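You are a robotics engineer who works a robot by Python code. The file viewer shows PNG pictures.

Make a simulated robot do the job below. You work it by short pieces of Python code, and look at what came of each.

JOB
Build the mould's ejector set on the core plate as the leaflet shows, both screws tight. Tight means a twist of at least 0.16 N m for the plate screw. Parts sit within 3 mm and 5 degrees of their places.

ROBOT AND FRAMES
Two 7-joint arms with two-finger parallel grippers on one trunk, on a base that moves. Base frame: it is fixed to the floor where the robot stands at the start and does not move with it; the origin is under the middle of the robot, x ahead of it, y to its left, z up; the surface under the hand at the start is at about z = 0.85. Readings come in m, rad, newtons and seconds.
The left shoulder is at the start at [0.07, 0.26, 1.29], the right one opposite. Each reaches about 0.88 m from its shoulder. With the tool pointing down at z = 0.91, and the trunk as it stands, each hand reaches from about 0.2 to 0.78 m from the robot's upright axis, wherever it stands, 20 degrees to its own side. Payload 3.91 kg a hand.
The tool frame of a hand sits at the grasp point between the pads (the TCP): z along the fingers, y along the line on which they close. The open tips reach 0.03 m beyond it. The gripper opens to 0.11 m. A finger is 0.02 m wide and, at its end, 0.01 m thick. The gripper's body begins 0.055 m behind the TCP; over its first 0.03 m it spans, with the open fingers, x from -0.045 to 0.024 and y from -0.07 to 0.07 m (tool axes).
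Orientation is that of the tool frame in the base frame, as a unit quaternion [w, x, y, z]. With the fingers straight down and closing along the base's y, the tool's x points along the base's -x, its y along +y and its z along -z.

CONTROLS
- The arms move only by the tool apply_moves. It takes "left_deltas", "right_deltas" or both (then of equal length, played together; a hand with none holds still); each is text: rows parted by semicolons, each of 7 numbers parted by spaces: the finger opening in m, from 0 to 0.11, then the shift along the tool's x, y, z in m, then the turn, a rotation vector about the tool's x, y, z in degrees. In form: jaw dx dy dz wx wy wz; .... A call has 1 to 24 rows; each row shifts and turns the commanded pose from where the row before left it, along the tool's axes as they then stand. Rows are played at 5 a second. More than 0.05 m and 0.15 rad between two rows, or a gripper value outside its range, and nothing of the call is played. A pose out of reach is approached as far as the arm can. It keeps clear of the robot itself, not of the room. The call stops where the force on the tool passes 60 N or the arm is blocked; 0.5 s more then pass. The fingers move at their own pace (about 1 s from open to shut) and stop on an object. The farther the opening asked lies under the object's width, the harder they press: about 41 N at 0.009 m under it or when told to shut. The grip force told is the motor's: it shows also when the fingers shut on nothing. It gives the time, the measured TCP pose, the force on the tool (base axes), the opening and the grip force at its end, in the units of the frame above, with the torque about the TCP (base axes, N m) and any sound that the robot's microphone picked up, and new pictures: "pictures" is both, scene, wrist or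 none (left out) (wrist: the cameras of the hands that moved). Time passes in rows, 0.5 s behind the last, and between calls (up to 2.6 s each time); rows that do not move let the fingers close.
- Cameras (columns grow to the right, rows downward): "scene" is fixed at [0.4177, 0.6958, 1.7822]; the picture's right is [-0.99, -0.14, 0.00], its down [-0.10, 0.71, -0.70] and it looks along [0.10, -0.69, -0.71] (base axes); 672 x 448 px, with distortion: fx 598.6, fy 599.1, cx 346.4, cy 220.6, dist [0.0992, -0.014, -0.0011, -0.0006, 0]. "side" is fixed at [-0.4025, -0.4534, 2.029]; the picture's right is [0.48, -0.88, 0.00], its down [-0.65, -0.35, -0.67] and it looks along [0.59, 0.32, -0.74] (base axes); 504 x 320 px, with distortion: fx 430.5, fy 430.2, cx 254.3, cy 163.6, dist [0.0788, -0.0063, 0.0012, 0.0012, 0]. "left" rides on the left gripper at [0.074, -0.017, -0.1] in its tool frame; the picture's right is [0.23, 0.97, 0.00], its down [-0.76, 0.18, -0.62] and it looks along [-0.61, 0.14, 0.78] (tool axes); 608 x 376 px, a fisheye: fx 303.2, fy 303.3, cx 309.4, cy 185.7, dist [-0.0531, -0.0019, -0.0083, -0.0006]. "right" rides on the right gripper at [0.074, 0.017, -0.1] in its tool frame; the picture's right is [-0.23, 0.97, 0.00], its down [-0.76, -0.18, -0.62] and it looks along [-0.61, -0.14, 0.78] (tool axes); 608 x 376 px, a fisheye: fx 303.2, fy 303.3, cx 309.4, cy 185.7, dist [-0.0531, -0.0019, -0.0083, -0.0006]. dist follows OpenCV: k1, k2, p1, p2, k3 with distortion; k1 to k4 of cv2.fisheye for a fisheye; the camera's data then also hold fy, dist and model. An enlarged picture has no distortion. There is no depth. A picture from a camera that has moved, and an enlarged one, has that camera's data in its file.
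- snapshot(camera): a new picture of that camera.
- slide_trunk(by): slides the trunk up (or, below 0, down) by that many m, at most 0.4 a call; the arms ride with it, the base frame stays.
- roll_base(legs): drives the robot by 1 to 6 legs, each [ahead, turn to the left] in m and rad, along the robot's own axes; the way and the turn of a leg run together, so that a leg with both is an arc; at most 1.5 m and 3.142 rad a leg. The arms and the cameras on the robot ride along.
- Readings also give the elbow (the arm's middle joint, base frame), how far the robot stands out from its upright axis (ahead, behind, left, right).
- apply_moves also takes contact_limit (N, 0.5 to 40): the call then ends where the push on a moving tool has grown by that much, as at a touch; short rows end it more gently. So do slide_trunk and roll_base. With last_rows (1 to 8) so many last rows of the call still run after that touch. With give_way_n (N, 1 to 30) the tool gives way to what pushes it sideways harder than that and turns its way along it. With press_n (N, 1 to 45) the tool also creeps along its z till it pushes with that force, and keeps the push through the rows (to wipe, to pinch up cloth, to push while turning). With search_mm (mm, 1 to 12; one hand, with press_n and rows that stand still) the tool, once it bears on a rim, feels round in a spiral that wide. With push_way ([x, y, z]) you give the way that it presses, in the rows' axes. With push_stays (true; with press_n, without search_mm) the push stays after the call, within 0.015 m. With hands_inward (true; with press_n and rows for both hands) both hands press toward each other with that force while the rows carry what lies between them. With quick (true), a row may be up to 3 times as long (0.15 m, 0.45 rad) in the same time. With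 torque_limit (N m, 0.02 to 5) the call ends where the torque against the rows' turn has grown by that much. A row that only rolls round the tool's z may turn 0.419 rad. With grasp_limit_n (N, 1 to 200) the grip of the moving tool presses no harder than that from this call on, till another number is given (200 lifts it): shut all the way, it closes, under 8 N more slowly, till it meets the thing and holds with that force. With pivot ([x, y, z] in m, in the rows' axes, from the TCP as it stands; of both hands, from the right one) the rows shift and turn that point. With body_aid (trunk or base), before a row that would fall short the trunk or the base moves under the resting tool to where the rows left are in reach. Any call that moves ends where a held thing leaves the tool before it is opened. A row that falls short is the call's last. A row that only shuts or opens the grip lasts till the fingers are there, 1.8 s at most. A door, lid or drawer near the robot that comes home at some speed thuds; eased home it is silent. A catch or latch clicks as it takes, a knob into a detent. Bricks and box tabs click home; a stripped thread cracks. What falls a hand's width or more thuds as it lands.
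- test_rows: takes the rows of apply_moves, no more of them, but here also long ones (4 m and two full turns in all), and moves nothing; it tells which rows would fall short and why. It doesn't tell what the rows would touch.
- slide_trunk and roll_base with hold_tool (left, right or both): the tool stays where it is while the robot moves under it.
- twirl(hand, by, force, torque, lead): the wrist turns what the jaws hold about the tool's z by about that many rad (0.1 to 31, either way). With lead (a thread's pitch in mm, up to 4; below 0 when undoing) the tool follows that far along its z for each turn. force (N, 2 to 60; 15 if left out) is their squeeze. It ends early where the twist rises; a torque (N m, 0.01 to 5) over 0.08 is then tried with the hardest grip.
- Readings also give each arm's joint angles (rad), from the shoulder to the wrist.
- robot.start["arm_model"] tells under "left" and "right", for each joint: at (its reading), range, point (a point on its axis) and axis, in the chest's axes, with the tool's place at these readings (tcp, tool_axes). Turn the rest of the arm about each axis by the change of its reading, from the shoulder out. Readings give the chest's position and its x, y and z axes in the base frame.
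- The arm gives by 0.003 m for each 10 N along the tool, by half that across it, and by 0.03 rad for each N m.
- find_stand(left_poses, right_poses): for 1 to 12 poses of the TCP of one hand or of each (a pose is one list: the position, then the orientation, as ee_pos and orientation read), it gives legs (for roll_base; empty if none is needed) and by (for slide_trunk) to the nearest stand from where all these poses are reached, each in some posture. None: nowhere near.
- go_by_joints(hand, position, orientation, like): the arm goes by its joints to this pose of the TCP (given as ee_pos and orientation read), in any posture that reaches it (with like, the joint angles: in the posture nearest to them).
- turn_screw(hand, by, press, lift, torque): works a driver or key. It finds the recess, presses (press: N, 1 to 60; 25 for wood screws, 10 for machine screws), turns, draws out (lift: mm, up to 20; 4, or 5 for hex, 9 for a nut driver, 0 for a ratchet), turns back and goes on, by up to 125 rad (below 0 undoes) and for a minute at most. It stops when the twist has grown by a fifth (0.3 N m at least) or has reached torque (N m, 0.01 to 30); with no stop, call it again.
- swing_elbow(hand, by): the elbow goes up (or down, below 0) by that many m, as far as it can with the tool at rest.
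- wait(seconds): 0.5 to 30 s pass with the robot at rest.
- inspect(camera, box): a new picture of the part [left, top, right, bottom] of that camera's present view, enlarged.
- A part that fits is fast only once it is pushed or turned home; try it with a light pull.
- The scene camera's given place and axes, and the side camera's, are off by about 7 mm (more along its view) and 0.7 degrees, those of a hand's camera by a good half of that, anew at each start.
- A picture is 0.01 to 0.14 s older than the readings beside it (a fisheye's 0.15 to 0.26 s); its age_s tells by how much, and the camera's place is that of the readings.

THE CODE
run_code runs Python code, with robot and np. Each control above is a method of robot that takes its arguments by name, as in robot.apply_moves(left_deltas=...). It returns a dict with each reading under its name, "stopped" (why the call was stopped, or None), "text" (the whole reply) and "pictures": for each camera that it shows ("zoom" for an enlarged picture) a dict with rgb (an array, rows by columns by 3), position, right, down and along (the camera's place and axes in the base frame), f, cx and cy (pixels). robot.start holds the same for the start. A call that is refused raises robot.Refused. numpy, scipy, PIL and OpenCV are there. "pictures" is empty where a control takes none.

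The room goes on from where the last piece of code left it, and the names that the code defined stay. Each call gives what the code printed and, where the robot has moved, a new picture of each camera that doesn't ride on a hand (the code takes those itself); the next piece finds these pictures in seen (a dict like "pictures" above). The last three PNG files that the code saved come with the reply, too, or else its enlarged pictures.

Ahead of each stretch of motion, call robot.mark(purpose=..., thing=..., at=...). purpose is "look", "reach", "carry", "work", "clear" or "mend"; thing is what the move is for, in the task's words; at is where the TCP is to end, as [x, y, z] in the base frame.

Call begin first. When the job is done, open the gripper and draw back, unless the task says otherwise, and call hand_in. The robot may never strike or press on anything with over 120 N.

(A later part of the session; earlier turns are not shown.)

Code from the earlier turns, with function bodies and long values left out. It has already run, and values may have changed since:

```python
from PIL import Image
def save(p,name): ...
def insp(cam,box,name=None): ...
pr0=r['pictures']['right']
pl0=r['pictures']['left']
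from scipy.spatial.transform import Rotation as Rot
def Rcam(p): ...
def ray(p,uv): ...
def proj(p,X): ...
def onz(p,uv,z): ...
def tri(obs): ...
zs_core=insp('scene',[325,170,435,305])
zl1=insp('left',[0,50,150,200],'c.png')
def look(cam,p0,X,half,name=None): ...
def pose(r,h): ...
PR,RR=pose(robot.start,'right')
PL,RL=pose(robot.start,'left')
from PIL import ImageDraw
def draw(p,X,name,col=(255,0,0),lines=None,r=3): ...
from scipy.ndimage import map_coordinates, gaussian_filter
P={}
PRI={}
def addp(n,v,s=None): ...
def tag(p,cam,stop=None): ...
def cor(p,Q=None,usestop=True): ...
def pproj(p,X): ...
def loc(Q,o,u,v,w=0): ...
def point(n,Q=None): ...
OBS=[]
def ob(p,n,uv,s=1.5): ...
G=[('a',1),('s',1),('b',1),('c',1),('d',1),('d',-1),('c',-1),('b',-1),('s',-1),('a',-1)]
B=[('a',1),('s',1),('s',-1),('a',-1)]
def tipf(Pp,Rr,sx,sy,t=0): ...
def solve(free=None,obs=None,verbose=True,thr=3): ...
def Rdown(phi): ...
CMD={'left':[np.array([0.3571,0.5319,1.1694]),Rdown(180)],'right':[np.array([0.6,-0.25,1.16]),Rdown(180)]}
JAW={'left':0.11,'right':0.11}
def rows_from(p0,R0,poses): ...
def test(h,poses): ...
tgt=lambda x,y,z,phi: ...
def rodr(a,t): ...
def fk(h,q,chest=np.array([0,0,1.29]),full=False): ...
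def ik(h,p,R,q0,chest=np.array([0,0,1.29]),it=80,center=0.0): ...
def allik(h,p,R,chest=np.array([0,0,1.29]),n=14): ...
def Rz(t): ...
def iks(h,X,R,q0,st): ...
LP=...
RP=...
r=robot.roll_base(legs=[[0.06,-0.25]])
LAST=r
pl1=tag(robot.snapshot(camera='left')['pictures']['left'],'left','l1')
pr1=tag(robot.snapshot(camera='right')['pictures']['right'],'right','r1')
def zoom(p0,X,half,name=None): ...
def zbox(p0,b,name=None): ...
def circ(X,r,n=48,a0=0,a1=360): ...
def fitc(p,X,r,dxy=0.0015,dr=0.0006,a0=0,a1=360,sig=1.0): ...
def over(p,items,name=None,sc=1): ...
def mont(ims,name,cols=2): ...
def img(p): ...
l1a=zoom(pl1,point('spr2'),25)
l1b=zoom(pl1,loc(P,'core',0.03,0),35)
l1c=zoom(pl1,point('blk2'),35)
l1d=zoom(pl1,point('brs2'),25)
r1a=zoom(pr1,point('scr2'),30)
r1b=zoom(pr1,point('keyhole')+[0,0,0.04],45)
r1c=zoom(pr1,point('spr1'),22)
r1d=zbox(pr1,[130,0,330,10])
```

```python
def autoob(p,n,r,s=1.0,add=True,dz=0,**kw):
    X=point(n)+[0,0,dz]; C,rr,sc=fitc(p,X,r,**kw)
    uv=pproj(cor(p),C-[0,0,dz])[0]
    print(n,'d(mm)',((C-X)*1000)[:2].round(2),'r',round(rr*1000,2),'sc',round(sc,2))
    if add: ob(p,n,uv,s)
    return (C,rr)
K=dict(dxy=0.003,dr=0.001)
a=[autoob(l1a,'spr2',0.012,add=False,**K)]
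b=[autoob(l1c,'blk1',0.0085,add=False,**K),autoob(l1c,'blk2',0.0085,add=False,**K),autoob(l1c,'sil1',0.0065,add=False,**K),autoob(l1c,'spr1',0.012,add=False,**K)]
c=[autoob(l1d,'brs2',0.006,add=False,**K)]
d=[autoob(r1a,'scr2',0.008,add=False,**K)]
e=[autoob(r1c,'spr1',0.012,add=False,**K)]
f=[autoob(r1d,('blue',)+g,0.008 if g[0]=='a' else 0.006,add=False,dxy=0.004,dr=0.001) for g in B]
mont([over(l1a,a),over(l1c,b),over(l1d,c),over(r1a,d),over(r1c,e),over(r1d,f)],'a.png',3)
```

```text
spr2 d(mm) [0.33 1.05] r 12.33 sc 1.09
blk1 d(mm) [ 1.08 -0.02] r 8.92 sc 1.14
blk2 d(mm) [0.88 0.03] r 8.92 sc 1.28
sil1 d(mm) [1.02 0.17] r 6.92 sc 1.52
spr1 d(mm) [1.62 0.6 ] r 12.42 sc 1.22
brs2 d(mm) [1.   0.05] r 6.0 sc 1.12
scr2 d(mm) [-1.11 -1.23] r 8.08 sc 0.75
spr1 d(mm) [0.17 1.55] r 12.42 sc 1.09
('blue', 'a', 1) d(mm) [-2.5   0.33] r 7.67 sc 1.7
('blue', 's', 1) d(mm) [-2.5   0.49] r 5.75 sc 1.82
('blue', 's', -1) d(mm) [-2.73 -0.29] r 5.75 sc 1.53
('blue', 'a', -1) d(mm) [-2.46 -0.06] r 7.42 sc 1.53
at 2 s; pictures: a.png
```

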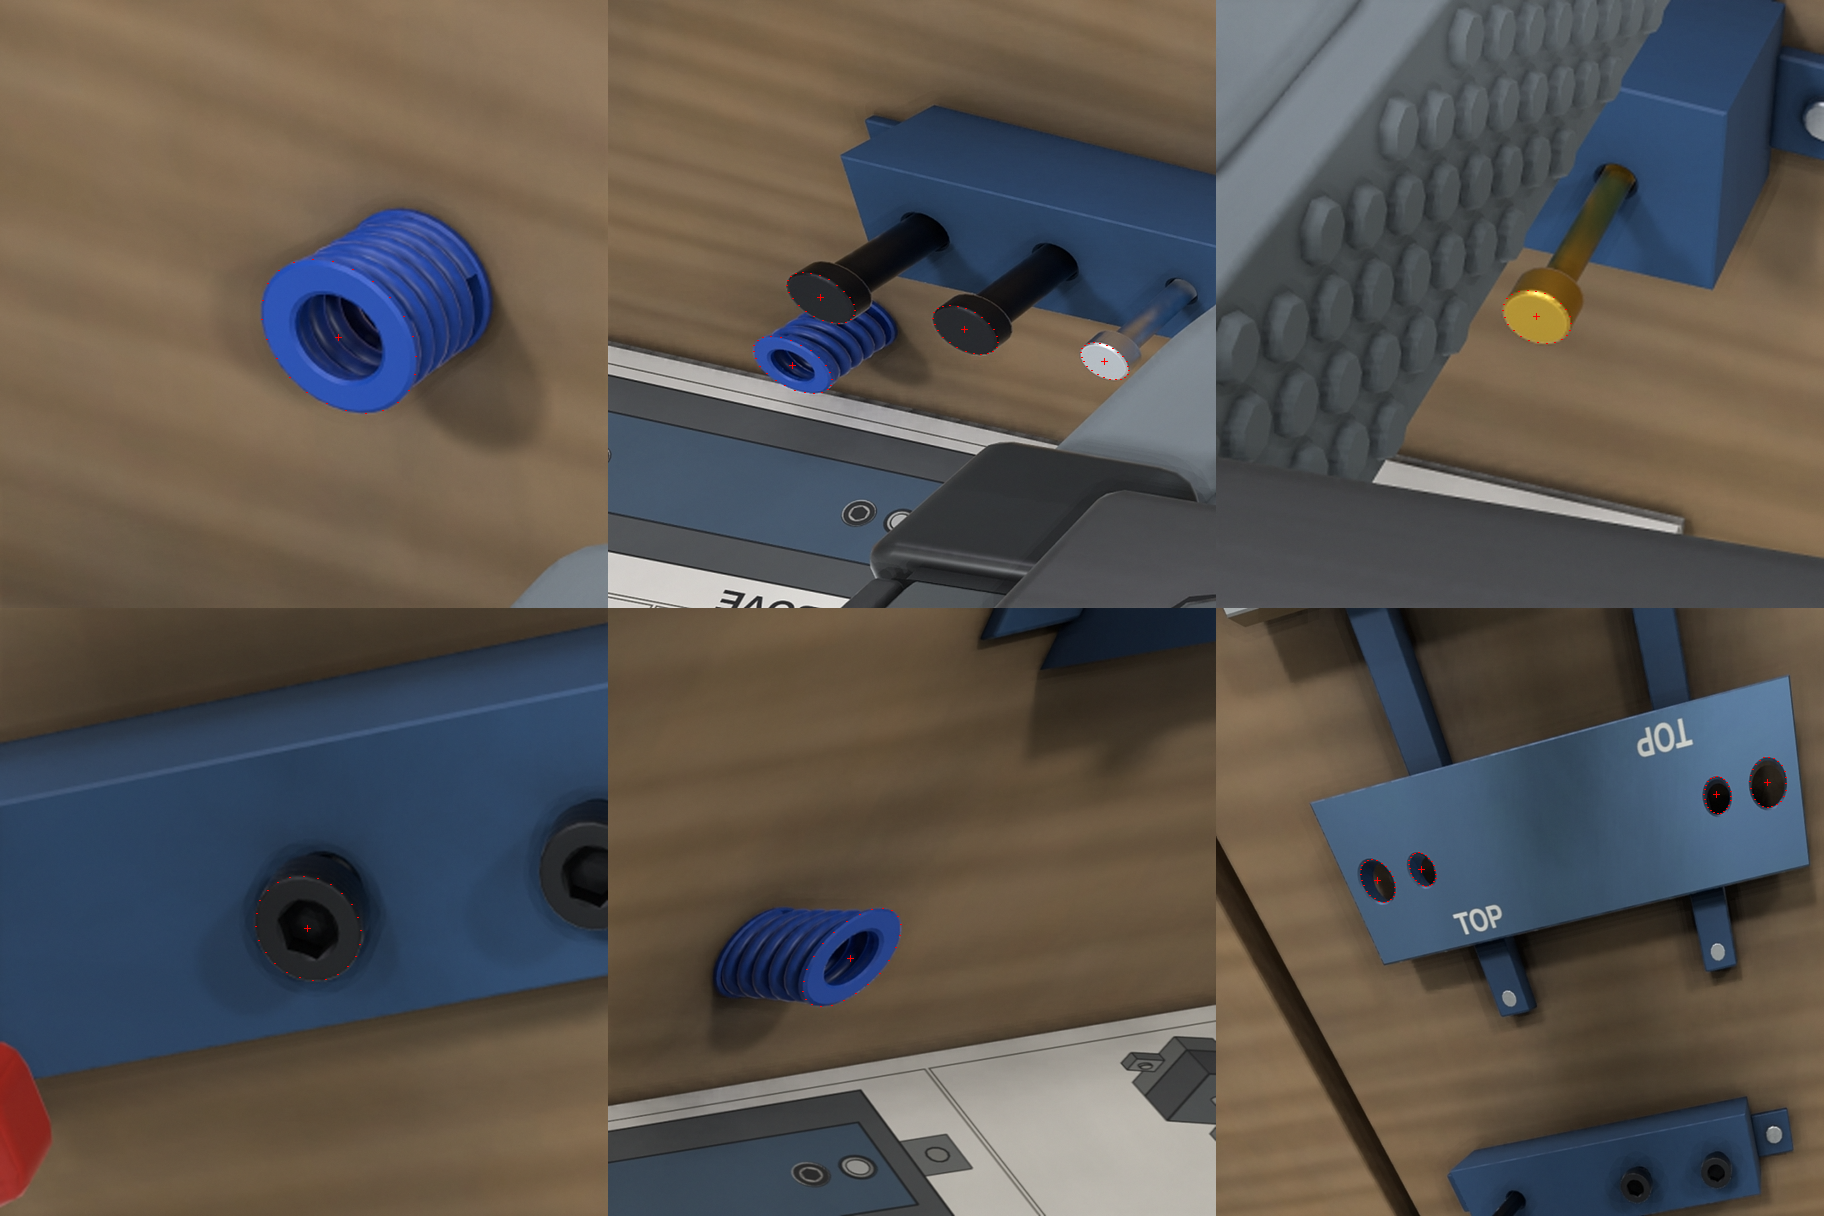

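```python
autoob(l1a,'spr2',0.0124,s=2,**K)
for n,r_ in (('blk1',0.009),('blk2',0.009),('sil1',0.007),('spr1',0.0124)): autoob(l1c,n,r_,**K)
autoob(l1d,'brs2',0.006,s=1.5,**K); autoob(r1a,'scr2',0.008,s=2,**K); autoob(r1c,'spr1',0.0124,**K)
for g in B: autoob(r1d,('blue',)+g,0.0076 if g[0]=='a' else 0.00575,dxy=0.004,dr=0.0005)
ob(r1d,'rail1',(1109.5-608,952-608),1); ob(r1d,'rail2',(901-608,998-608),1); ob(r1d,'scr1',(1108-608,1172-608),1.5); ob(r1b,'keyhole',(996-608,276),2)
it=[autoob(l1b,('core',f,s),r_,dxy=0.003,dr=0.0008,s=0.7) for f,s,r_ in (('b',-1,0.0135),('c',1,0.0045),('c',-1,0.0045),('d',1,0.0037),('d',-1,0.0037))]
it2=[autoob(zs_core,('core',f,s),r_,dxy=0.001,dr=0.0008,add=False) for f,s,r_ in (('b',-1,0.0135),('b',1,0.0135),('c',1,0.0045),('c',-1,0.0045),('d',1,0.0037),('d',-1,0.0037),('g',1,0.005),('g',-1,0.005))]
mont([over(l1b,it,sc=2).crop((0,700,800,1216)),over(zs_core,it2,sc=2).crop((300,0,1100,700))],'a.png')
for k in ('st_l1','st_r1'): PRI[k]=(PRI[k][0],np.array([0.0008]*3+[0.0015]*3))
SD=solve()
for n in P: print(n,P[n],SD[n])
def sync(h,r): CMD[h]=list(pose(r,h))
sync('left',LAST); sync('right',LAST)
print(test('left',[(np.r_[point('spr2')[:2],1.0],Rdown(72.5),0.05)]))
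ST=(0.0585,-0.007,-0.249,0)
print(iks('left',np.r_[point('spr2')[:2],1.03],Rdown(72.5),[1.5,0.39,-1.95,1.41,-1.16,0,0.72],ST))
```

```text
spr2 d(mm) [0.3  1.05] r 12.32 sc 1.1
blk1 d(mm) [ 1.09 -0.02] r 8.92 sc 1.14
blk2 d(mm) [0.88 0.03] r 8.92 sc 1.28
sil1 d(mm) [1.02 0.17] r 6.92 sc 1.52
spr1 d(mm) [1.63 0.6 ] r 12.4 sc 1.22
brs2 d(mm) [1.   0.05] r 6.0 sc 1.12
scr2 d(mm) [-1.11 -1.23] r 8.08 sc 0.75
spr1 d(mm) [0.15 1.55] r 12.4 sc 1.09
('blue', 'a', 1) d(mm) [-2.5   0.33] r 7.68 sc 1.7
('blue', 's', 1) d(mm) [-2.53  0.43] r 5.79 sc 1.82
('blue', 's', -1) d(mm) [-2.74 -0.3 ] r 5.75 sc 1.53
('blue', 'a', -1) d(mm) [-2.46 -0.03] r 7.39 sc 1.53
('core', 'b', -1) d(mm) [ 1.02 -1.57] r 12.57 sc 1.72
('core', 'c', 1) d(mm) [ 0.95 -1.33] r 3.97 sc 1.89
('core', 'c', -1) d(mm) [ 1.   -1.43] r 3.97 sc 1.91
('core', 'd', 1) d(mm) [ 0.97 -1.45] r 2.9 sc 1.88
('core', 'd', -1) d(mm) [ 0.91 -1.23] r 2.97 sc 1.9
('core', 'b', -1) d(mm) [ 0.28 -0.04] r 12.63 sc 1.55
('core', 'b', 1) d(mm) [-0.13  0.05] r 12.5 sc 1.4
('core', 'c', 1) d(mm) [ 0.13 -0.12] r 4.03 sc 1.9
('core', 'c', -1) d(mm) [ 0.27 -0.08] r 4.03 sc 1.87
('core', 'd', 1) d(mm) [ 0.21 -0.11] r 3.03 sc 1.85
('core', 'd', -1) d(mm) [0.06 0.04] r 2.97 sc 1.9
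('core', 'g', 1) d(mm) [ 0.02 -0.45] r 5.27 sc 1.48
('core', 'g', -1) d(mm) [ 0.46 -0.27] r 5.4 sc 1.7
  resid left l0 ('core', 'k', 1, 1) [141. 400.] [-4.2748 17.6561]
cost 54.13698235711904 n 156
cam_scene [-0.0012  0.0009 -0.0126 -0.0128  0.0004  0.0057] [0.0028 0.0028 0.0022 0.0022 0.0025 0.0023]
cam_side [-0.0011 -0.0019  0.0105 -0.0036  0.      0.0084] [0.0039 0.0044 0.0025 0.003  0.0026 0.0015]
cam_left [-0.0013  0.0061 -0.0026 -0.0042 -0.0008 -0.0026] [0.0004 0.0008 0.0013 0.0035 0.0021 0.0015]
cam_right [-0.0003  0.0031  0.0025 -0.0045  0.0009  0.0073] [0.0004 0.0008 0.0013 0.0034 0.0022 0.0017]
core [ 0.4667 -0.11    0.9039  1.2641] [0.0009 0.0007 0.0016 0.0029]
grey [ 0.3498 -0.3983  0.877   1.2642] [0.001  0.001  0.0017 0.0023]
blue [ 0.4546 -0.4312  0.8786  1.2666] [0.001  0.0011 0.0017 0.0023]
a [0.0903] [0.0003]
s [0.0681] [0.0003]
b [0.0451] [0.0003]
c [0.02] [0.0002]
d [0.0171] [0.0002]
hg [0.0645] [0.0006]
L [0.1148] [0.0005]
W [0.05] [0.0003]
Lp [0.104] [0.0005]
Wp [0.0288] [0.0003]
tipz [0.0305] [0.001]
tipx [0.0097] [0.0001]
tipy [0.0553] [0.0004]
st_r0 [-0.0003  0.0004 -0.0009  0.0001 -0.0003  0.0005] [0.0005 0.0005 0.0007 0.0011 0.0011 0.001 ]
st_l0 [-0.0001  0.0001  0.     -0.0001 -0.     -0.0001] [0.0006 0.0006 0.0006 0.0012 0.0011 0.0011]
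pt_spr1 [ 0.6986 -0.0461  0.8841] [0.0011 0.0009 0.0018]
pt_spr2 [0.5663 0.2135 0.8842] [0.001  0.0007 0.0019]
pt_blk1 [0.6415 0.044  0.9386] [0.001  0.0008 0.0017]
pt_blk2 [0.6536 0.0823 0.9387] [0.001  0.0008 0.0017]
pt_sil1 [0.6658 0.1205 0.9386] [0.001  0.0008 0.0017]
pt_sil2 [0.6779 0.1584 0.9382] [0.0013 0.0011 0.0019]
pt_brs1 [0.6901 0.1968 0.9377] [0.0013 0.0011 0.0019]
pt_brs2 [0.7023 0.2346 0.9379] [0.0012 0.0008 0.0018]
pt_scr1 [ 0.6036 -0.4412  0.9067] [0.0012 0.0013 0.002 ]
pt_scr2 [ 0.5907 -0.4847  0.9065] [0.0011 0.0013 0.002 ]
pt_keyhole [ 0.568  -0.5568  0.8881] [0.0012 0.0016 0.0021]
pt_rail1 [ 0.522  -0.3948  0.8648] [0.001  0.0011 0.0019]
pt_rail2 [ 0.4888 -0.4997  0.8652] [0.0011 0.0014 0.002 ]
pt_rail3 [ 0.3153 -0.3302  0.8646] [0.0011 0.0011 0.0019]
st_l1 [-0.     -0.0003 -0.0001  0.0001 -0.0002  0.0007] [0.0007 0.0007 0.0007 0.0014 0.0012 0.0013]
st_r1 [ 0.0004 -0.      0.0014 -0.0008  0.0005 -0.0005] [0.0007 0.0006 0.0008 0.0014 0.0013 0.0012]
every row is in reach
(array([ 1.9216,  0.8706, -2.0765,  2.1363, -1.2563,  0.0666,  1.1626]), np.float64(2.2887833992611187e-16), np.float64(0.2098044457020829))
at 2 s; pictures: scene, side, a.png
```

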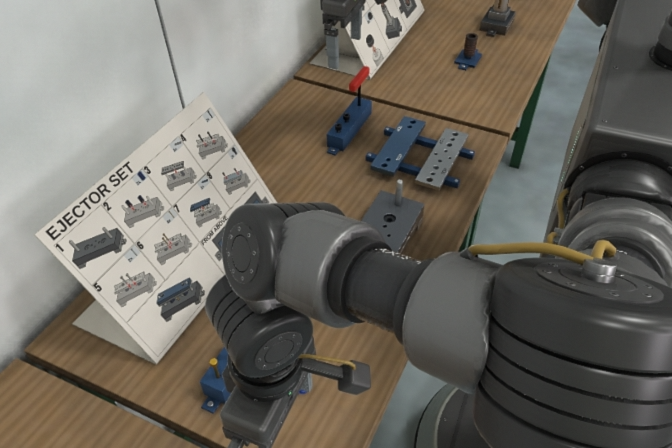

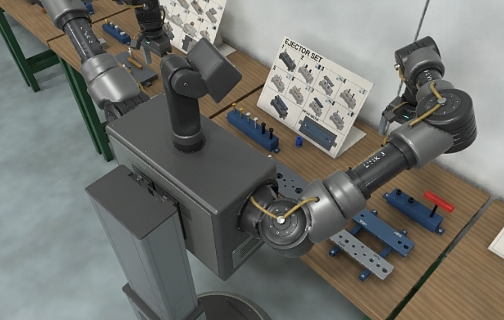

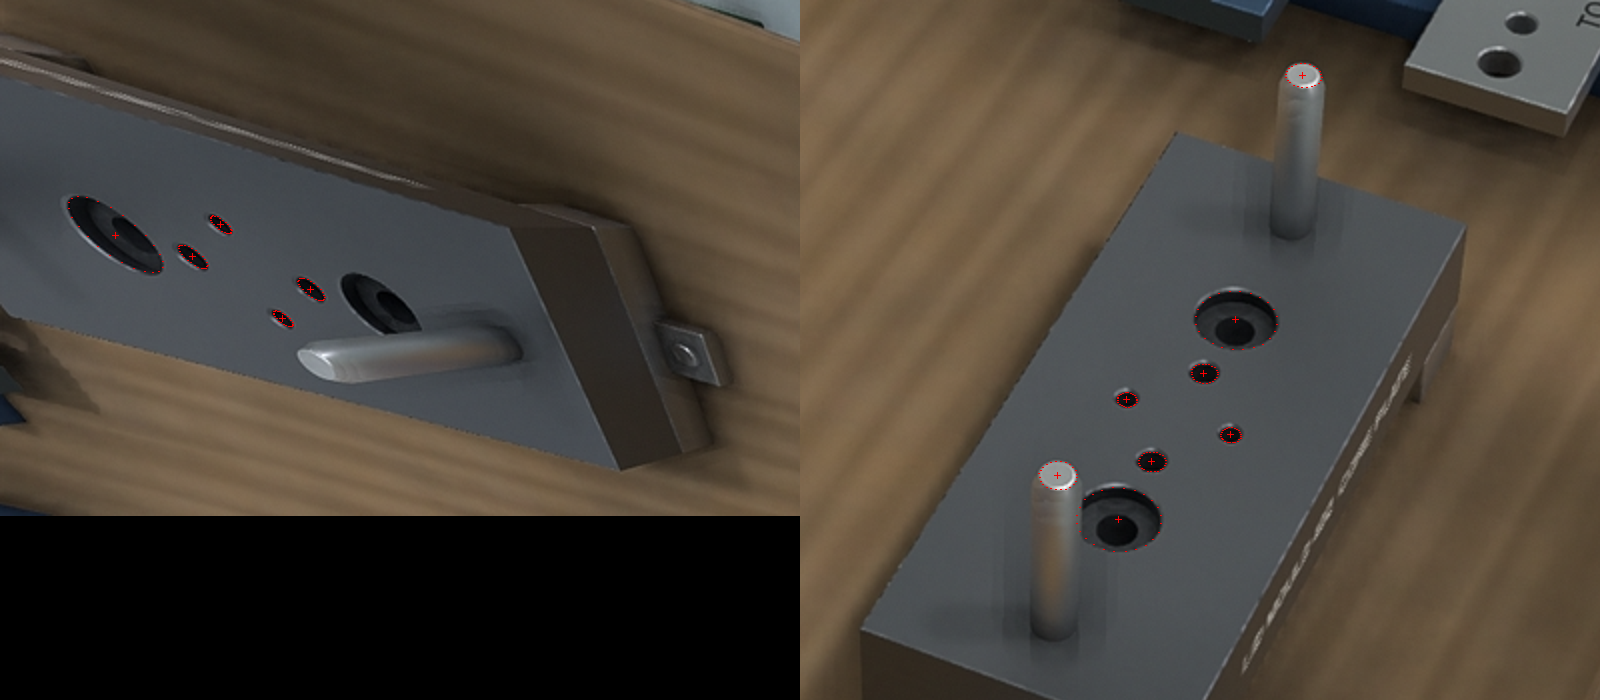

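```python
PH=np.degrees(P['core'][3]); print(PH)
def at(n,z,phi=None,j=0.04): return (np.r_[point(n)[:2],z],Rdown(PH if phi is None else phi),j)
print(test('left',[at('spr2',0.97),at('spr2',0.895),at('spr2',1.03),at(('core','b',1),1.03),at(('core','b',1),0.945),at(('core','b',1),1.01),at('spr1',0.97),at('spr1',0.895),at('spr1',1.0),at(('core','b',-1),1.0),at(('core','b',-1),0.945),at(('core','b',-1),1.02),at('blk1',1.02),at('blk1',0.96),at('blk1',1.07),at(('core','b',-1),1.07),at(('core','b',-1),0.97),at(('core','b',-1),1.03),at('brs2',1.02),at('brs2',0.96),at('brs2',1.07),at(('core','d',1),1.07)]))
from scipy.spatial.transform import Slerp
def plan(h,way,vmax=0.036,wmax=0.125,blend=0.03,jaw=None,jspan=(0.0,0.7),nmin=2):
    # way: list of (pos,R or None). corners are rounded; eased speed; returns list of (p,R,jaw)
    p0,R0=CMD[h]; pts_=[p0]+[np.array(w[0],float) for w in way]
    path=[pts_[0]]; marks=[0]
    for i in range(1,len(pts_)-1):
        a,b,c=pts_[i-1],pts_[i],pts_[i+1]; bl=way[i-1][2] if len(way[i-1])>2 else blend
        la,lc=np.linalg.norm(b-a),np.linalg.norm(c-b)
        ra=min(bl,la*(0.95 if i==1 else 0.5)); rc=min(bl,lc*(0.95 if i==len(pts_)-2 else 0.5))
        A=b+(a-b)/max(la,1e-9)*ra; C=b+(c-b)/max(lc,1e-9)*rc
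        for k,t in enumerate(np.linspace(0,1,13)):
            path.append((1-t)**2*A+2*t*(1-t)*b+t*t*C)
            if k==6: marks.append(len(path)-1)
    path.append(pts_[-1]); marks.append(len(path)-1); path=np.array(path)
    s=np.r_[0,np.cumsum(np.linalg.norm(np.diff(path,axis=0),axis=1)+1e-9)]
    ks=[0];Rs=[R0]
    for w,m in zip(way,marks[1:]):
        if w[1] is not None: ks.append(s[m]); Rs.append(w[1])
    if ks[-1]<s[-1]: ks.append(s[-1]); Rs.append(Rs[-1])
    sl=Slerp(ks,Rot.from_matrix(np.array(Rs)))
    ss=np.linspace(0,s[-1],400); ss[-1]=ks[-1]; Rr=sl(ss); dw=(Rr[:-1].inv()*Rr[1:]).magnitude()
    cost=np.r_[0,np.cumsum(np.maximum(np.diff(ss)/vmax,dw/wmax))]
    n=max(nmin,int(np.ceil(cost[-1]+2)))
    e=min(2.0,n/2); tt=np.linspace(0,n,1001); v=np.minimum(1,np.minimum(tt,n-tt)/e); u=np.cumsum(v); u=u/u[-1]
    uu=np.interp(np.arange(1,n+1),tt,u); uu[-1]=1
    sk=np.interp(uu*cost[-1],cost,ss); j0=JAW[h]; j1=j0 if jaw is None else jaw
    out=[]
    for k,x in enumerate(sk):
        f=np.clip(((k+1)/n-jspan[0])/max(1e-6,jspan[1]-jspan[0]),0,1)
        out.append((np.array([np.interp(x,s,path[:,i]) for i in range(3)]),sl(min(x,ks[-1])).as_matrix(),j0+(j1-j0)*f))
    return out
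LOG=[]
def brief(r,h):
    p,R=pose(r,h); e=p-CMD[h][0]; w=Rot.from_matrix(R@CMD[h][1].T).as_rotvec()
    print(h,'t',r['time'],'pos',p,'err mm',(e*1000).round(1),'rot mrad',(w*1000).round(1),'F',r[h+'_force'],'M',r[h+'_moment'],'open',r[h+'_opening'],'grip',r[h+'_finger_force'],'stopped',r['stopped'])
    extra=[l for l in r['text'].split('\n') if not l.startswith(('time','left_','right_','trunk travel','robot x','stands out','chest '))]
    if extra: print('   ',extra)
def play(h,poses,**kw):
    global LAST
    while poses:
        ch,poses=poses[:24],poses[24:]
        r=robot.apply_moves(**{h+'_deltas':rows_from(*CMD[h],ch)},**kw); LAST=r
        CMD[h]=[ch[-1][0].copy(),ch[-1][1].copy()]; JAW[h]=ch[-1][2]
        brief(r,h); LOG.append((h,CMD[h][0].copy(),CMD[h][1].copy(),r))
        if r['stopped']: sync(h,r); break
    return r
def hold(h,jaw,n=1,**kw): return play(h,[(CMD[h][0],CMD[h][1],jaw)]*n,**kw)
NS=[1]
def snap(h,name=None):
    NS[0]+=1; p=tag(robot.snapshot(camera=h)['pictures'][h],h,h[0]+str(NS[0]))
    if name: save(p,name)
    return p
pl=plan('left',[(np.r_[point('spr2')[:2],1.02],Rdown(PH),0.06),(np.r_[point('spr2')[:2],0.945],Rdown(PH))],jaw=0.05)
print(len(pl)); print(np.array([p[0] for p in pl]))
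```

```text
72.43013419632722
left hand would fall short: row 2, 4, 5, 6, 7, 8, 9, 10, 11, 12, 13, 14, 15, 16, 17, 18, 19, 20, 22 (row 2: joint 1, 2 at its end (1 is at the shoulder); short by 0.038 m and 0.0 rad; another posture of the arm reaches the last pose; with body_aid the robot looks for a place from which the rows are in reach)
17
[[0.5357 0.4186 1.1665]
 [0.5375 0.4067 1.158 ]
 [0.5398 0.391  1.1468]
 [0.5422 0.3752 1.1355]
 [0.5445 0.3594 1.1243]
 [0.5469 0.3437 1.113 ]
 [0.5492 0.3279 1.1018]
 [0.5516 0.3122 1.0905]
 [0.5539 0.2964 1.0793]
 [0.5563 0.2807 1.068 ]
 [0.5586 0.2649 1.0567]
 [0.5609 0.2498 1.0447]
 [0.5629 0.2365 1.0306]
 [0.5644 0.226  1.0143]
 [0.5661 0.2151 0.9806]
 [0.5663 0.2135 0.9538]
 [0.5663 0.2135 0.945 ]]
at 2 s; pictures: scene, side
```

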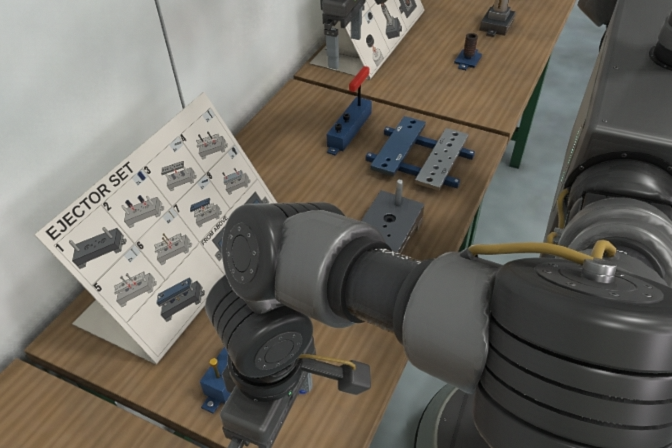

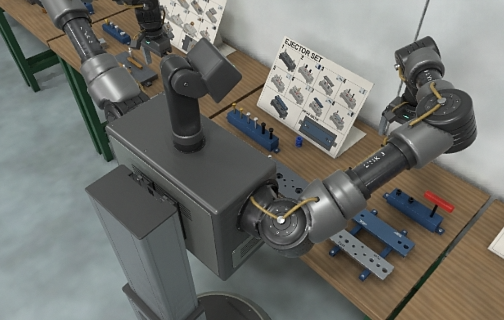

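```python
def quat(R):
    q=Rot.from_matrix(R).as_quat(); return [float(q[3]),float(q[0]),float(q[1]),float(q[2])]
X=np.r_[point('spr2')[:2],1.03]
q1=iks('left',X,Rdown(PH),[1.5,0.39,-1.95,1.41,-1.16,0,0.72],ST)[0]; q0=np.array(LAST['left_joint angles'])
for t in np.linspace(0,1,9):
    p,R=fk('left',q0+(q1-q0)*t); print((Rz(ST[2])@p+[ST[0],ST[1],0]).round(3),R[:,2].round(2))
robot.mark(purpose='reach',thing='spring',at=[float(X[0]),float(X[1]),0.895])
r=robot.go_by_joints(hand='left',position=X.tolist(),orientation=quat(Rdown(PH)),like=q1.tolist()); LAST=r
CMD['left']=[X.copy(),Rdown(PH)]; brief(r,'left'); print(r['left_joint angles'],r['chest position'])
pl2=snap('left','a.png')
print(test('left',[at('spr2',0.97),at('spr2',0.895),at('spr2',1.03),at(('core','b',1),1.03),at(('core','b',1),0.945),at(('core','b',1),1.01),at('spr1',0.97),at('spr1',0.895),at('spr1',1.0),at(('core','b',-1),1.0),at(('core','b',-1),0.945),at(('core','b',-1),1.02),at('blk1',1.02),at('blk1',0.96),at('blk1',1.07),at(('core','b',-1),1.07),at(('core','b',-1),0.97),at(('core','b',-1),1.03),at('brs2',1.02),at('brs2',0.96),at('brs2',1.07),at(('core','d',1),1.07)]))
```

```text
[0.535 0.42  1.17 ] [-0.  0. -1.]
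[0.51  0.446 1.13 ] [ 0.05 -0.11 -0.99]
[0.495 0.434 1.079] [ 0.07 -0.24 -0.97]
[0.494 0.392 1.033] [ 0.07 -0.35 -0.93]
[0.501 0.334 1.003] [ 0.03 -0.43 -0.9 ]
[0.511 0.275 0.99 ] [-0.02 -0.44 -0.9 ]
[0.522 0.23  0.991] [-0.07 -0.37 -0.93]
[0.539 0.209 1.003] [-0.06 -0.22 -0.97]
[0.566 0.213 1.03 ] [-0. -0. -1.]
left t 6.3 pos [0.5672 0.2138 1.0305] err mm [0.9 0.3 0.5] rot mrad [-2.  -4.   0.1] F [-0.1, 0.8, -0.5] M [0.0, -0.02, -0.03] open 0.1098 grip 0.0 stopped None
[1.92, 0.874, -2.066, 2.138, -1.262, 0.066, 1.159] [0.0602, -0.006, 1.2886]
every row is in reach
at 6 s; pictures: scene, side, a.png
```

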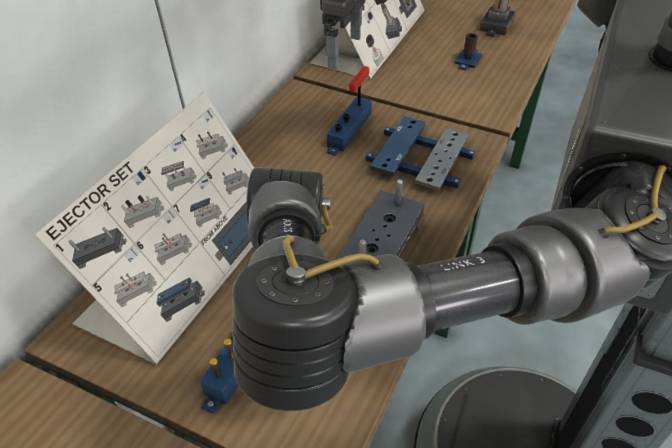

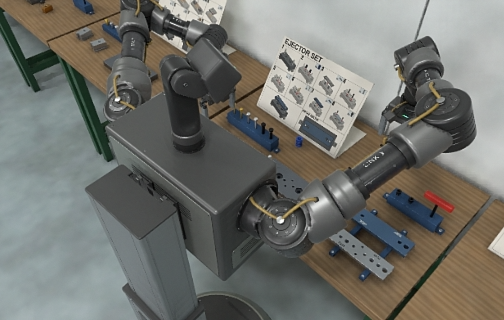

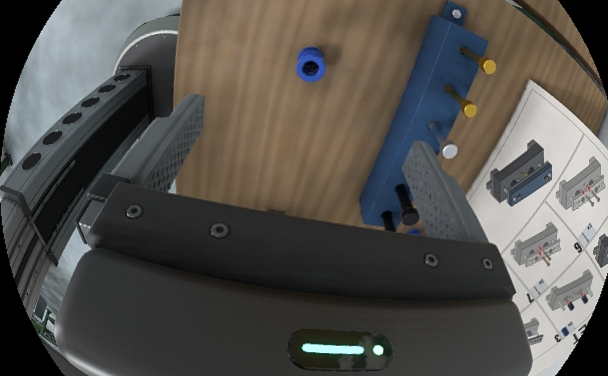

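```python
l2a=zoom(pl2,point('spr2'),30); l2b=zoom(pl2,point('brs2'),28); l2c=zoom(pl2,point('brs1'),28); l2d=zoom(pl2,point('sil2'),28); l2e=zoom(pl2,point('blk2'),28)
l2f=insp('left',[480,120,600,240])
ims=[over(l2a,[autoob(l2a,'spr2',0.0124,s=2,**K)]),over(l2b,[autoob(l2b,'brs2',0.006,s=1.5,**K)]),over(l2c,[autoob(l2c,'brs1',0.006,s=1.5,**K)]),over(l2d,[autoob(l2d,'sil2',0.007,s=1.5,**K)]),over(l2e,[autoob(l2e,'blk2',0.009,s=1.5,**K)]),img(l2f)]
mont(ims,'a.png',3)
SD=solve()
for n in P:
    if n.startswith(('cam_l','core','pt_s','pt_b','st_l','tip')): print(n,P[n],SD[n])
```

```text
spr2 d(mm) [ 0.2 -2. ] r 12.57 sc 1.06
brs2 d(mm) [ 1.77 -2.6 ] r 6.08 sc 1.07
brs1 d(mm) [-2.95 -0.23] r 5.83 sc 0.57
sil2 d(mm) [ 0.89 -3.32] r 6.83 sc 0.75
blk2 d(mm) [-2.48  3.02] r 8.67 sc 0.81
  resid left l0 ('core', 'k', 1, 1) [141. 400.] [-4.4222 17.4649]
  resid left l1 blk2 [356.806  329.7766] [ 3.2418 -4.3811]
  resid left l1 brs2 [320.2263 316.6997] [-0.5274  5.7901]
  resid left l2 blk2 [268.3248 281.2108] [1.2577 4.9912]
cost 95.03299860010048 n 161
cam_left [-0.0019  0.0053 -0.0049 -0.0113  0.002  -0.0019] [0.0004 0.0008 0.0013 0.0031 0.0019 0.0015]
core [ 0.4673 -0.1102  0.9039  1.2634] [0.0006 0.0007 0.0014 0.0028]
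tipz [0.0305] [0.001]
tipx [0.0098] [0.0002]
tipy [0.056] [0.0004]
st_l0 [-0.0001 -0.     -0.0001  0.0001 -0.0005 -0.    ] [0.0006 0.0006 0.0006 0.0012 0.0011 0.0011]
pt_spr1 [ 0.6995 -0.0467  0.8851] [0.0008 0.0008 0.0017]
pt_spr2 [0.567  0.2121 0.8846] [0.0006 0.0006 0.0017]
pt_blk1 [0.642  0.0434 0.9395] [0.0007 0.0008 0.0016]
pt_blk2 [0.6534 0.0821 0.9383] [0.0007 0.0008 0.0016]
pt_sil1 [0.6664 0.1197 0.9397] [0.0007 0.0007 0.0016]
pt_sil2 [0.6791 0.1566 0.9409] [0.0008 0.0007 0.0016]
pt_brs1 [0.6895 0.1965 0.9368] [0.0008 0.0007 0.0016]
pt_brs2 [0.7042 0.2336 0.9395] [0.0009 0.0007 0.0017]
pt_scr1 [ 0.6039 -0.4416  0.9075] [0.0011 0.0012 0.0019]
pt_scr2 [ 0.591  -0.4851  0.9072] [0.001  0.0012 0.0019]
st_l1 [-0.0007 -0.0003 -0.0001  0.0011 -0.0006  0.0014] [0.0007 0.0007 0.0007 0.0015 0.0012 0.0013]
st_l2 [-0.     -0.0005 -0.0007 -0.0006  0.0006 -0.0004] [0.0005 0.0005 0.0007 0.0012 0.0012 0.0012]
at 6 s; pictures: a.png
```

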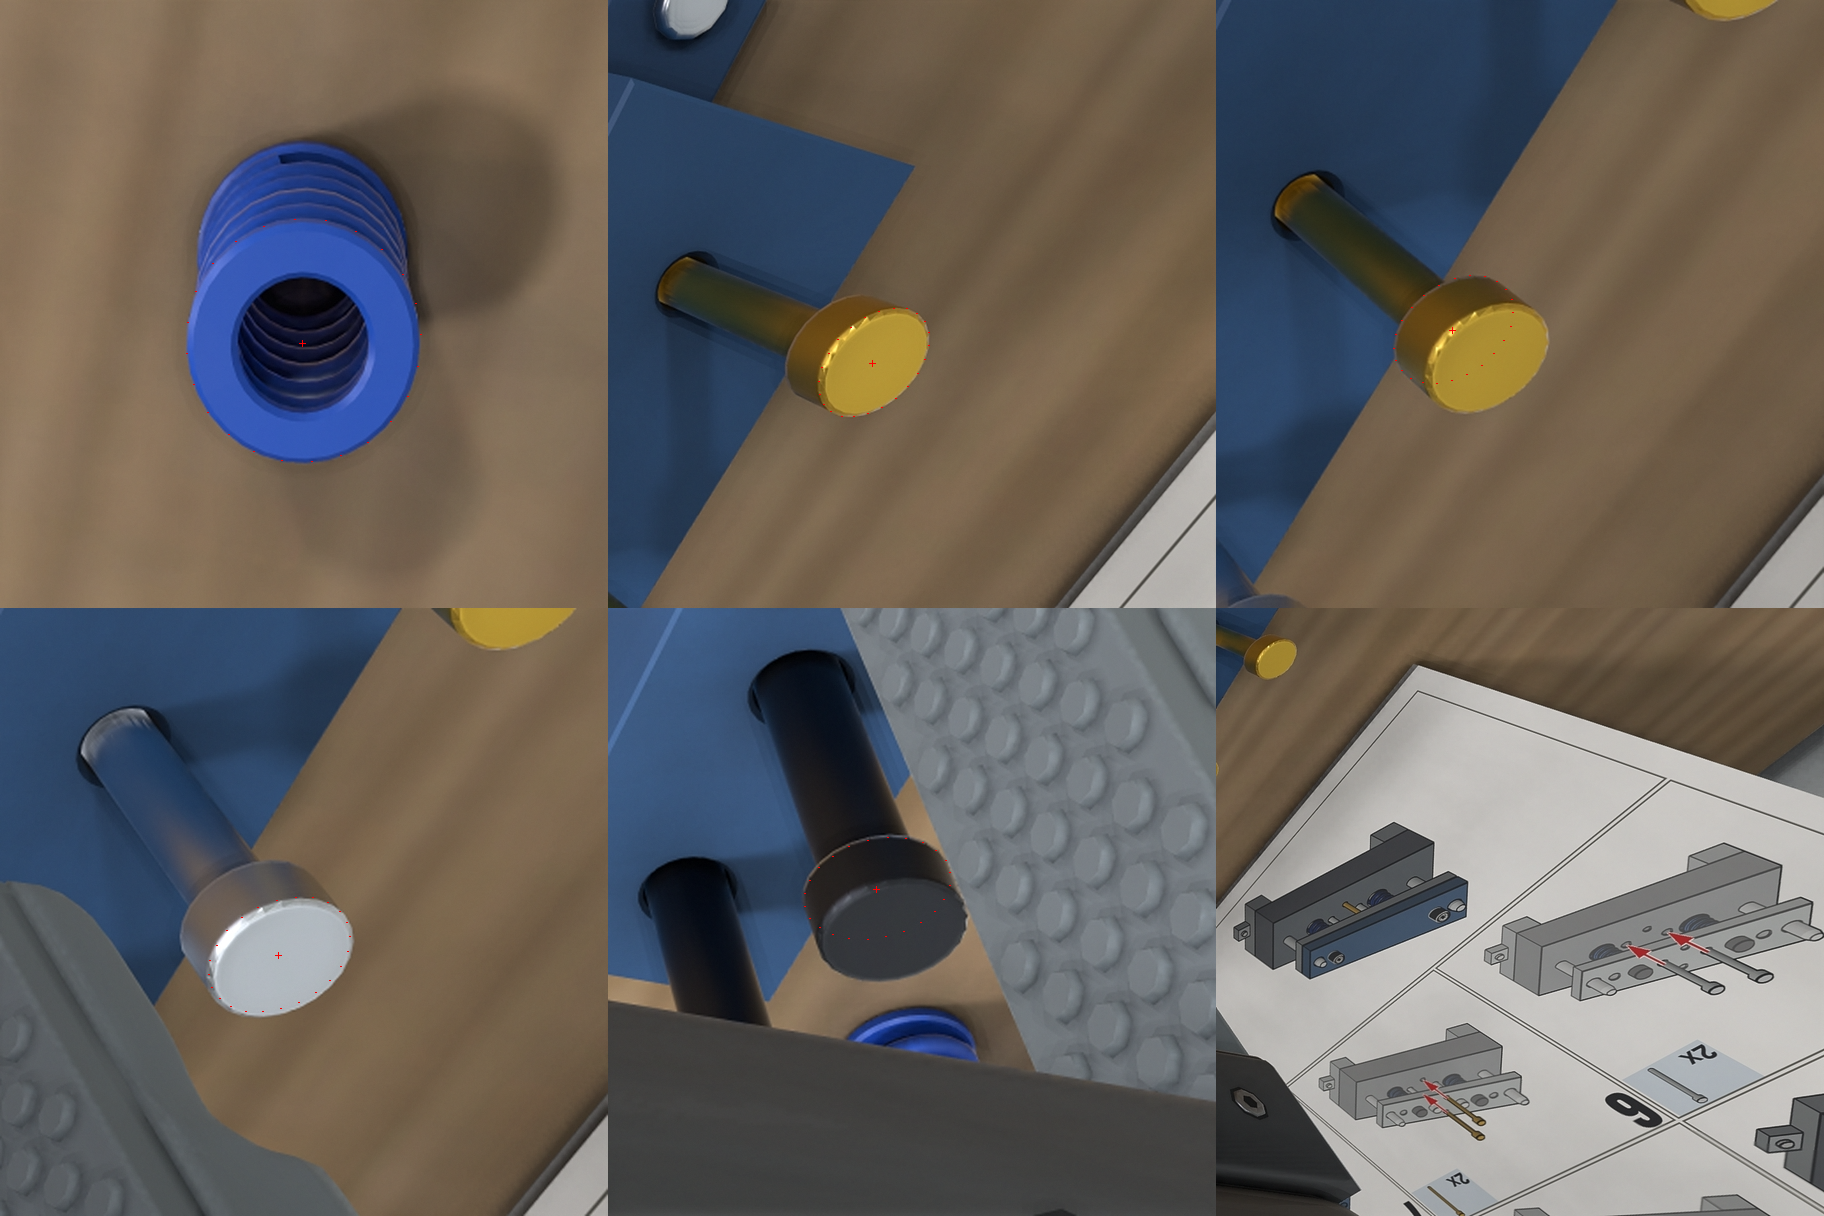

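```python
del OBS[-4:]
def seedob(p,n,uv,r,s=1.5,add=True,dxy=0.0006,dr=0.0004,**kw):
    z=point(n)[2]; X=onz(cor(p),uv,z)[0]; C,rr,sc=fitc(p,X,r,dxy=dxy,dr=dr,**kw)
    u=pproj(cor(p),C)[0]; print(n,'d(mm)',((C-point(n))*1000)[:2].round(2),'r',round(rr*1000,2),'uv',u.round(1))
    if add: ob(p,n,u,s)
    return C,rr
ims=[over(l2b,[seedob(l2b,'brs2',(266,362),0.0059)]),over(l2c,[seedob(l2c,'brs1',(271,358),0.0059)]),over(l2d,[seedob(l2d,'sil2',(280,350),0.0069)]),over(l2e,[seedob(l2e,'blk2',(284,321),0.0089)])]
mont(ims,'a.png',2)
OBS[:]=[o for o in OBS if not (o[0] is zl1 and o[1]==('core','k',1,1))]
SD=solve()
def show(*pre):
    for n in P:
        if n.startswith(pre): print(n,P[n],SD.get(n))
show('cam_','core','pt_s','pt_b','st_l','tip','grey','blue')
```

```text
brs2 d(mm) [ 0.4  -0.19] r 6.13 uv [264.4 363. ]
brs1 d(mm) [ 4.49 -3.51] r 6.2 uv [269.7 358.6]
sil2 d(mm) [ 0.23 -0.46] r 7.13 uv [278.8 350.3]
blk2 d(mm) [ 2.66 -6.58] r 9.2 uv [283.4 322. ]
cost 42.45152028074652 n 160
cam_scene [-0.0013 -0.0004 -0.0102 -0.0129  0.0007  0.0063] [0.0027 0.0027 0.0021 0.0021 0.0024 0.0019]
cam_side [-0.0013 -0.0007  0.0128 -0.0021  0.0003  0.0082] [0.0038 0.0042 0.0024 0.0029 0.0025 0.0015]
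cam_left [-0.0011  0.0058 -0.003  -0.0064 -0.0023 -0.0037] [0.0004 0.0008 0.0012 0.0026 0.0018 0.0015]
cam_right [-0.0005  0.0033  0.002  -0.0042  0.0015  0.0083] [0.0004 0.0008 0.0012 0.0031 0.0021 0.0016]
core [ 0.4667 -0.1099  0.906   1.2634] [0.0006 0.0006 0.0014 0.0028]
grey [ 0.35   -0.3974  0.8787  1.264 ] [0.0009 0.0009 0.0016 0.0022]
blue [ 0.4546 -0.4302  0.8803  1.2662] [0.0009 0.001  0.0016 0.0022]
tipz [0.0305] [0.001]
tipx [0.0097] [0.0001]
tipy [0.0555] [0.0003]
st_l0 [-0.     -0.0001 -0.0001  0.0001 -0.0002  0.0002] [0.0006 0.0006 0.0006 0.0012 0.0011 0.0011]
pt_spr1 [ 0.6981 -0.0464  0.8866] [0.0008 0.0008 0.0016]
pt_spr2 [0.5663 0.213  0.8862] [0.0006 0.0006 0.0016]
pt_blk1 [0.6412 0.0436 0.9406] [0.0007 0.0008 0.0015]
pt_blk2 [0.653  0.0819 0.9408] [0.0007 0.0008 0.0015]
pt_sil1 [0.6654 0.12   0.9406] [0.0007 0.0007 0.0016]
pt_sil2 [0.6774 0.1576 0.9404] [0.0007 0.0007 0.0016]
pt_brs1 [0.6896 0.1957 0.9402] [0.0008 0.0007 0.0016]
pt_brs2 [0.7019 0.2338 0.94  ] [0.0008 0.0006 0.0016]
pt_scr1 [ 0.6032 -0.4403  0.9086] [0.001  0.0012 0.0019]
pt_scr2 [ 0.5902 -0.4836  0.9083] [0.001  0.0012 0.0019]
st_l1 [-0.0007 -0.0002 -0.0001 -0.0003 -0.0008  0.0015] [0.0007 0.0007 0.0007 0.0014 0.0012 0.0013]
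st_l2 [ 0.     -0.001   0.0001  0.0006  0.0003 -0.001 ] [0.0005 0.0006 0.0005 0.0012 0.0011 0.0013]
at 6 s; pictures: a.png
```

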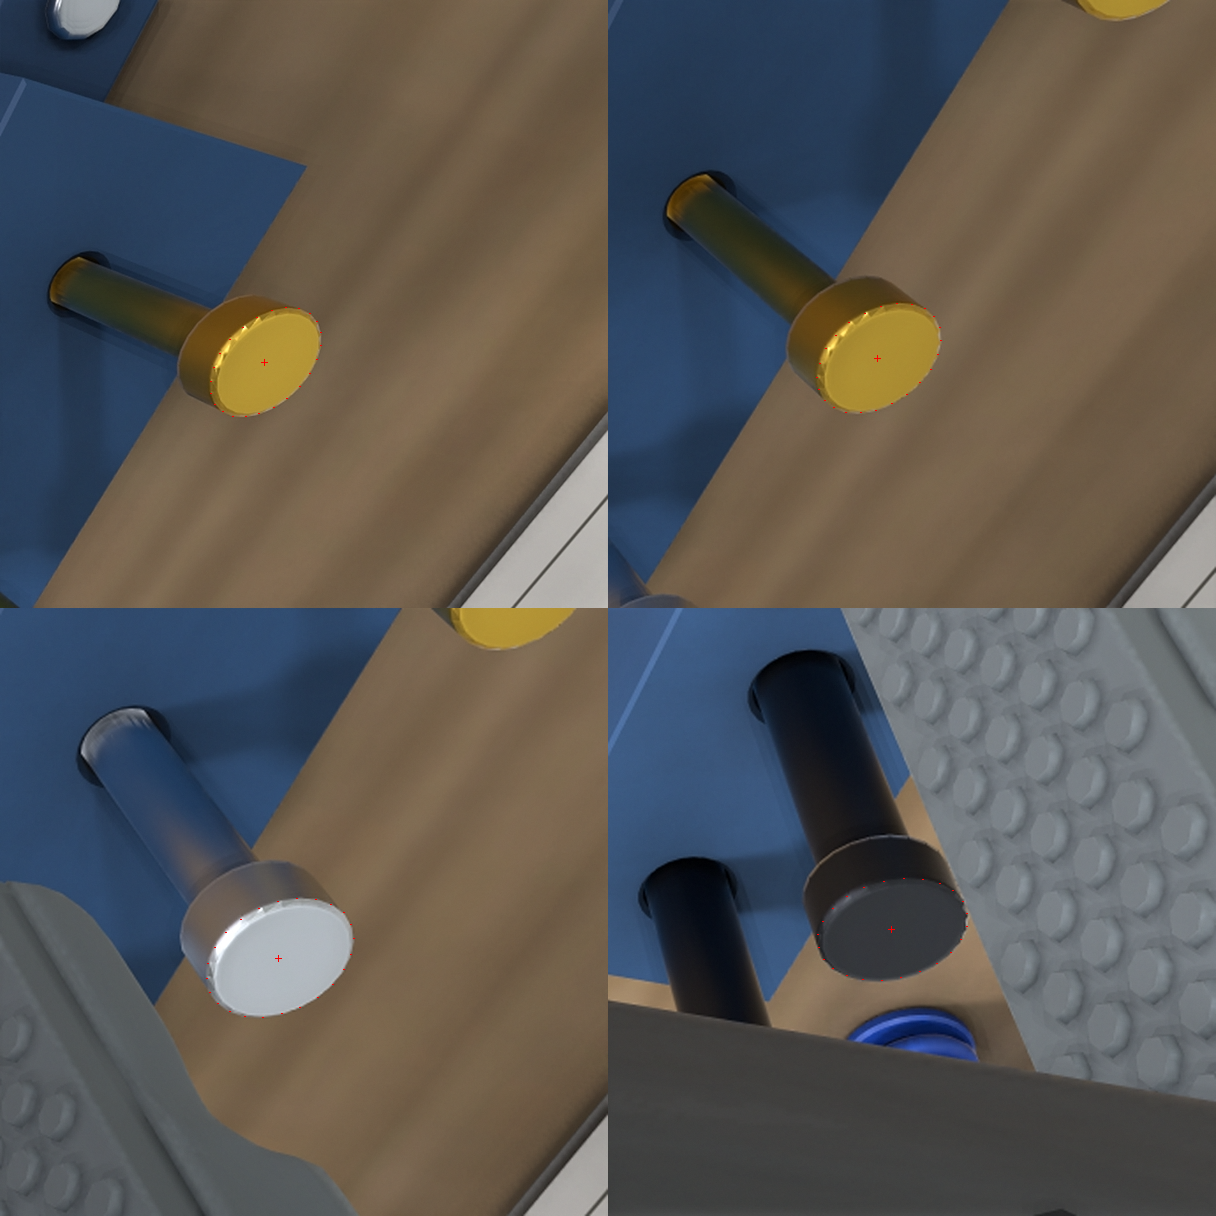

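```python
for n,v in dict(a=0.09,s=0.068,b=0.045,c=0.02,d=0.017).items(): PRI[n]=(np.array([v]),np.array([0.00005])); P[n]=np.array([v])
r=play('left',plan('left',[(np.r_[point('spr2')[:2],0.898],Rdown(PH))],jaw=0.04,vmax=0.03))
pl3=snap('left','a.png'); l3a=zoom(pl3,point('spr2'),55)
over(l3a,[autoob(l3a,'spr2',0.0125,s=2,add=False,**K)],'b.png')
```

```text
left t 8.1 pos [0.5664 0.2133 0.8994] err mm [0.1 0.3 1.4] rot mrad [ 0.4  2.8 -4.3] F [-0.4, 0.4, 0.2] M [0.0, 0.02, 0.02] open 0.0399 grip 0.1 stopped None
    ["left joints allow a turn about the tool's z of: [4.014, -1.92]"]
spr2 d(mm) [-1.43  0.63] r 12.08 sc 1.05
at 8 s; pictures: scene, side, a.png, b.png
```

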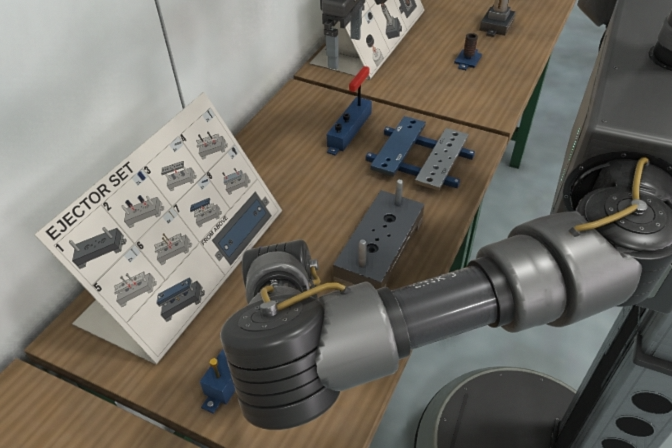

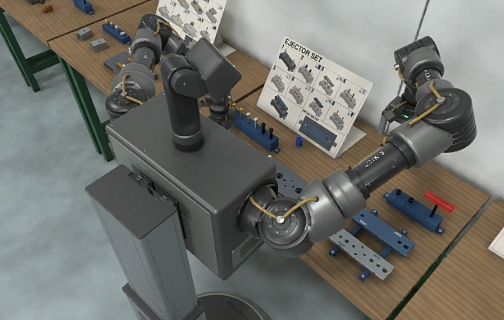

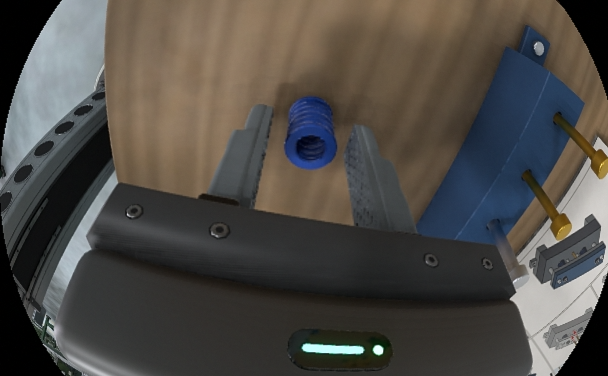

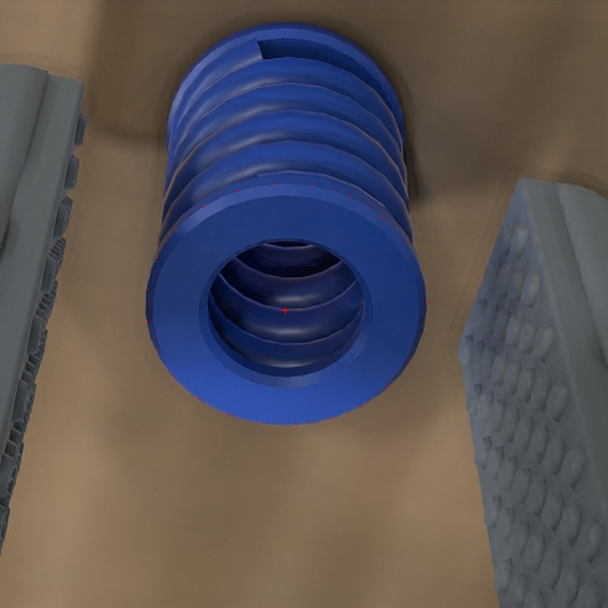

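```python
l3b=zoom(pl3,point('brs1'),25); l3c=zbox(pl3,[500,20,590,130]); l3d=zbox(pl3,[230,90,290,150]); l3e=zbox(pl3,[325,105,385,165])
tp=np.array([[sx*0.0097,sy*0.02,0.0305] for sy in(-1,1) for sx in(-1,1)])
def toolpose(p):
    # tool pose implied by the picture's nominal camera data
    h=p['cam']; Rt,tt=MOUNT[h]; u,_,vt=np.linalg.svd(Rcam(p)); R=u@vt@Rt.T
    return np.array(p['position'])-R@tt,R
MOUNT={}
for h,sg in (('left',-1),('right',1)):
    tt=np.array([0.074,sg*0.017,-0.1]); MOUNT[h]=None
for h,p,Pp,Rr in (('left',pl0,PL,RL),('right',pr0,PR,RR)):
    print(h,Rr.T@(p['position']-Pp),(Rr.T@Rcam(p)).T)
for h,p,r_ in (('left',pl1,None),('left',pl3,LAST)):
    if r_:
        Pp,Rr=pose(r_,h); print(h,Rr.T@(p['position']-Pp),(Rr.T@Rcam(p)).T)
Pp,Rr=pose(LAST,'left')
mont([over(l3b,[(point('brs1'),0.006)]),img(l3c),over(l3d,[(Pp+Rr@t,0) for t in tp]),over(l3e,[(Pp+Rr@t,0) for t in tp])],'a.png')
```

```text
left [ 0.0745 -0.0163 -0.0984] [[ 0.2253  0.9743 -0.0012]
 [-0.7636  0.176  -0.6212]
 [-0.605   0.1408  0.7836]]
right [ 0.0747  0.0173 -0.0977] [[-0.2259  0.9742  0.0002]
 [-0.7617 -0.1765 -0.6235]
 [-0.6073 -0.141   0.7819]]
left [ 0.0739 -0.0184 -0.0987] [[ 0.2297  0.9732 -0.0021]
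 [-0.7611  0.1783 -0.6237]
 [-0.6066  0.1449  0.7817]]
at 8 s; pictures: a.png
```

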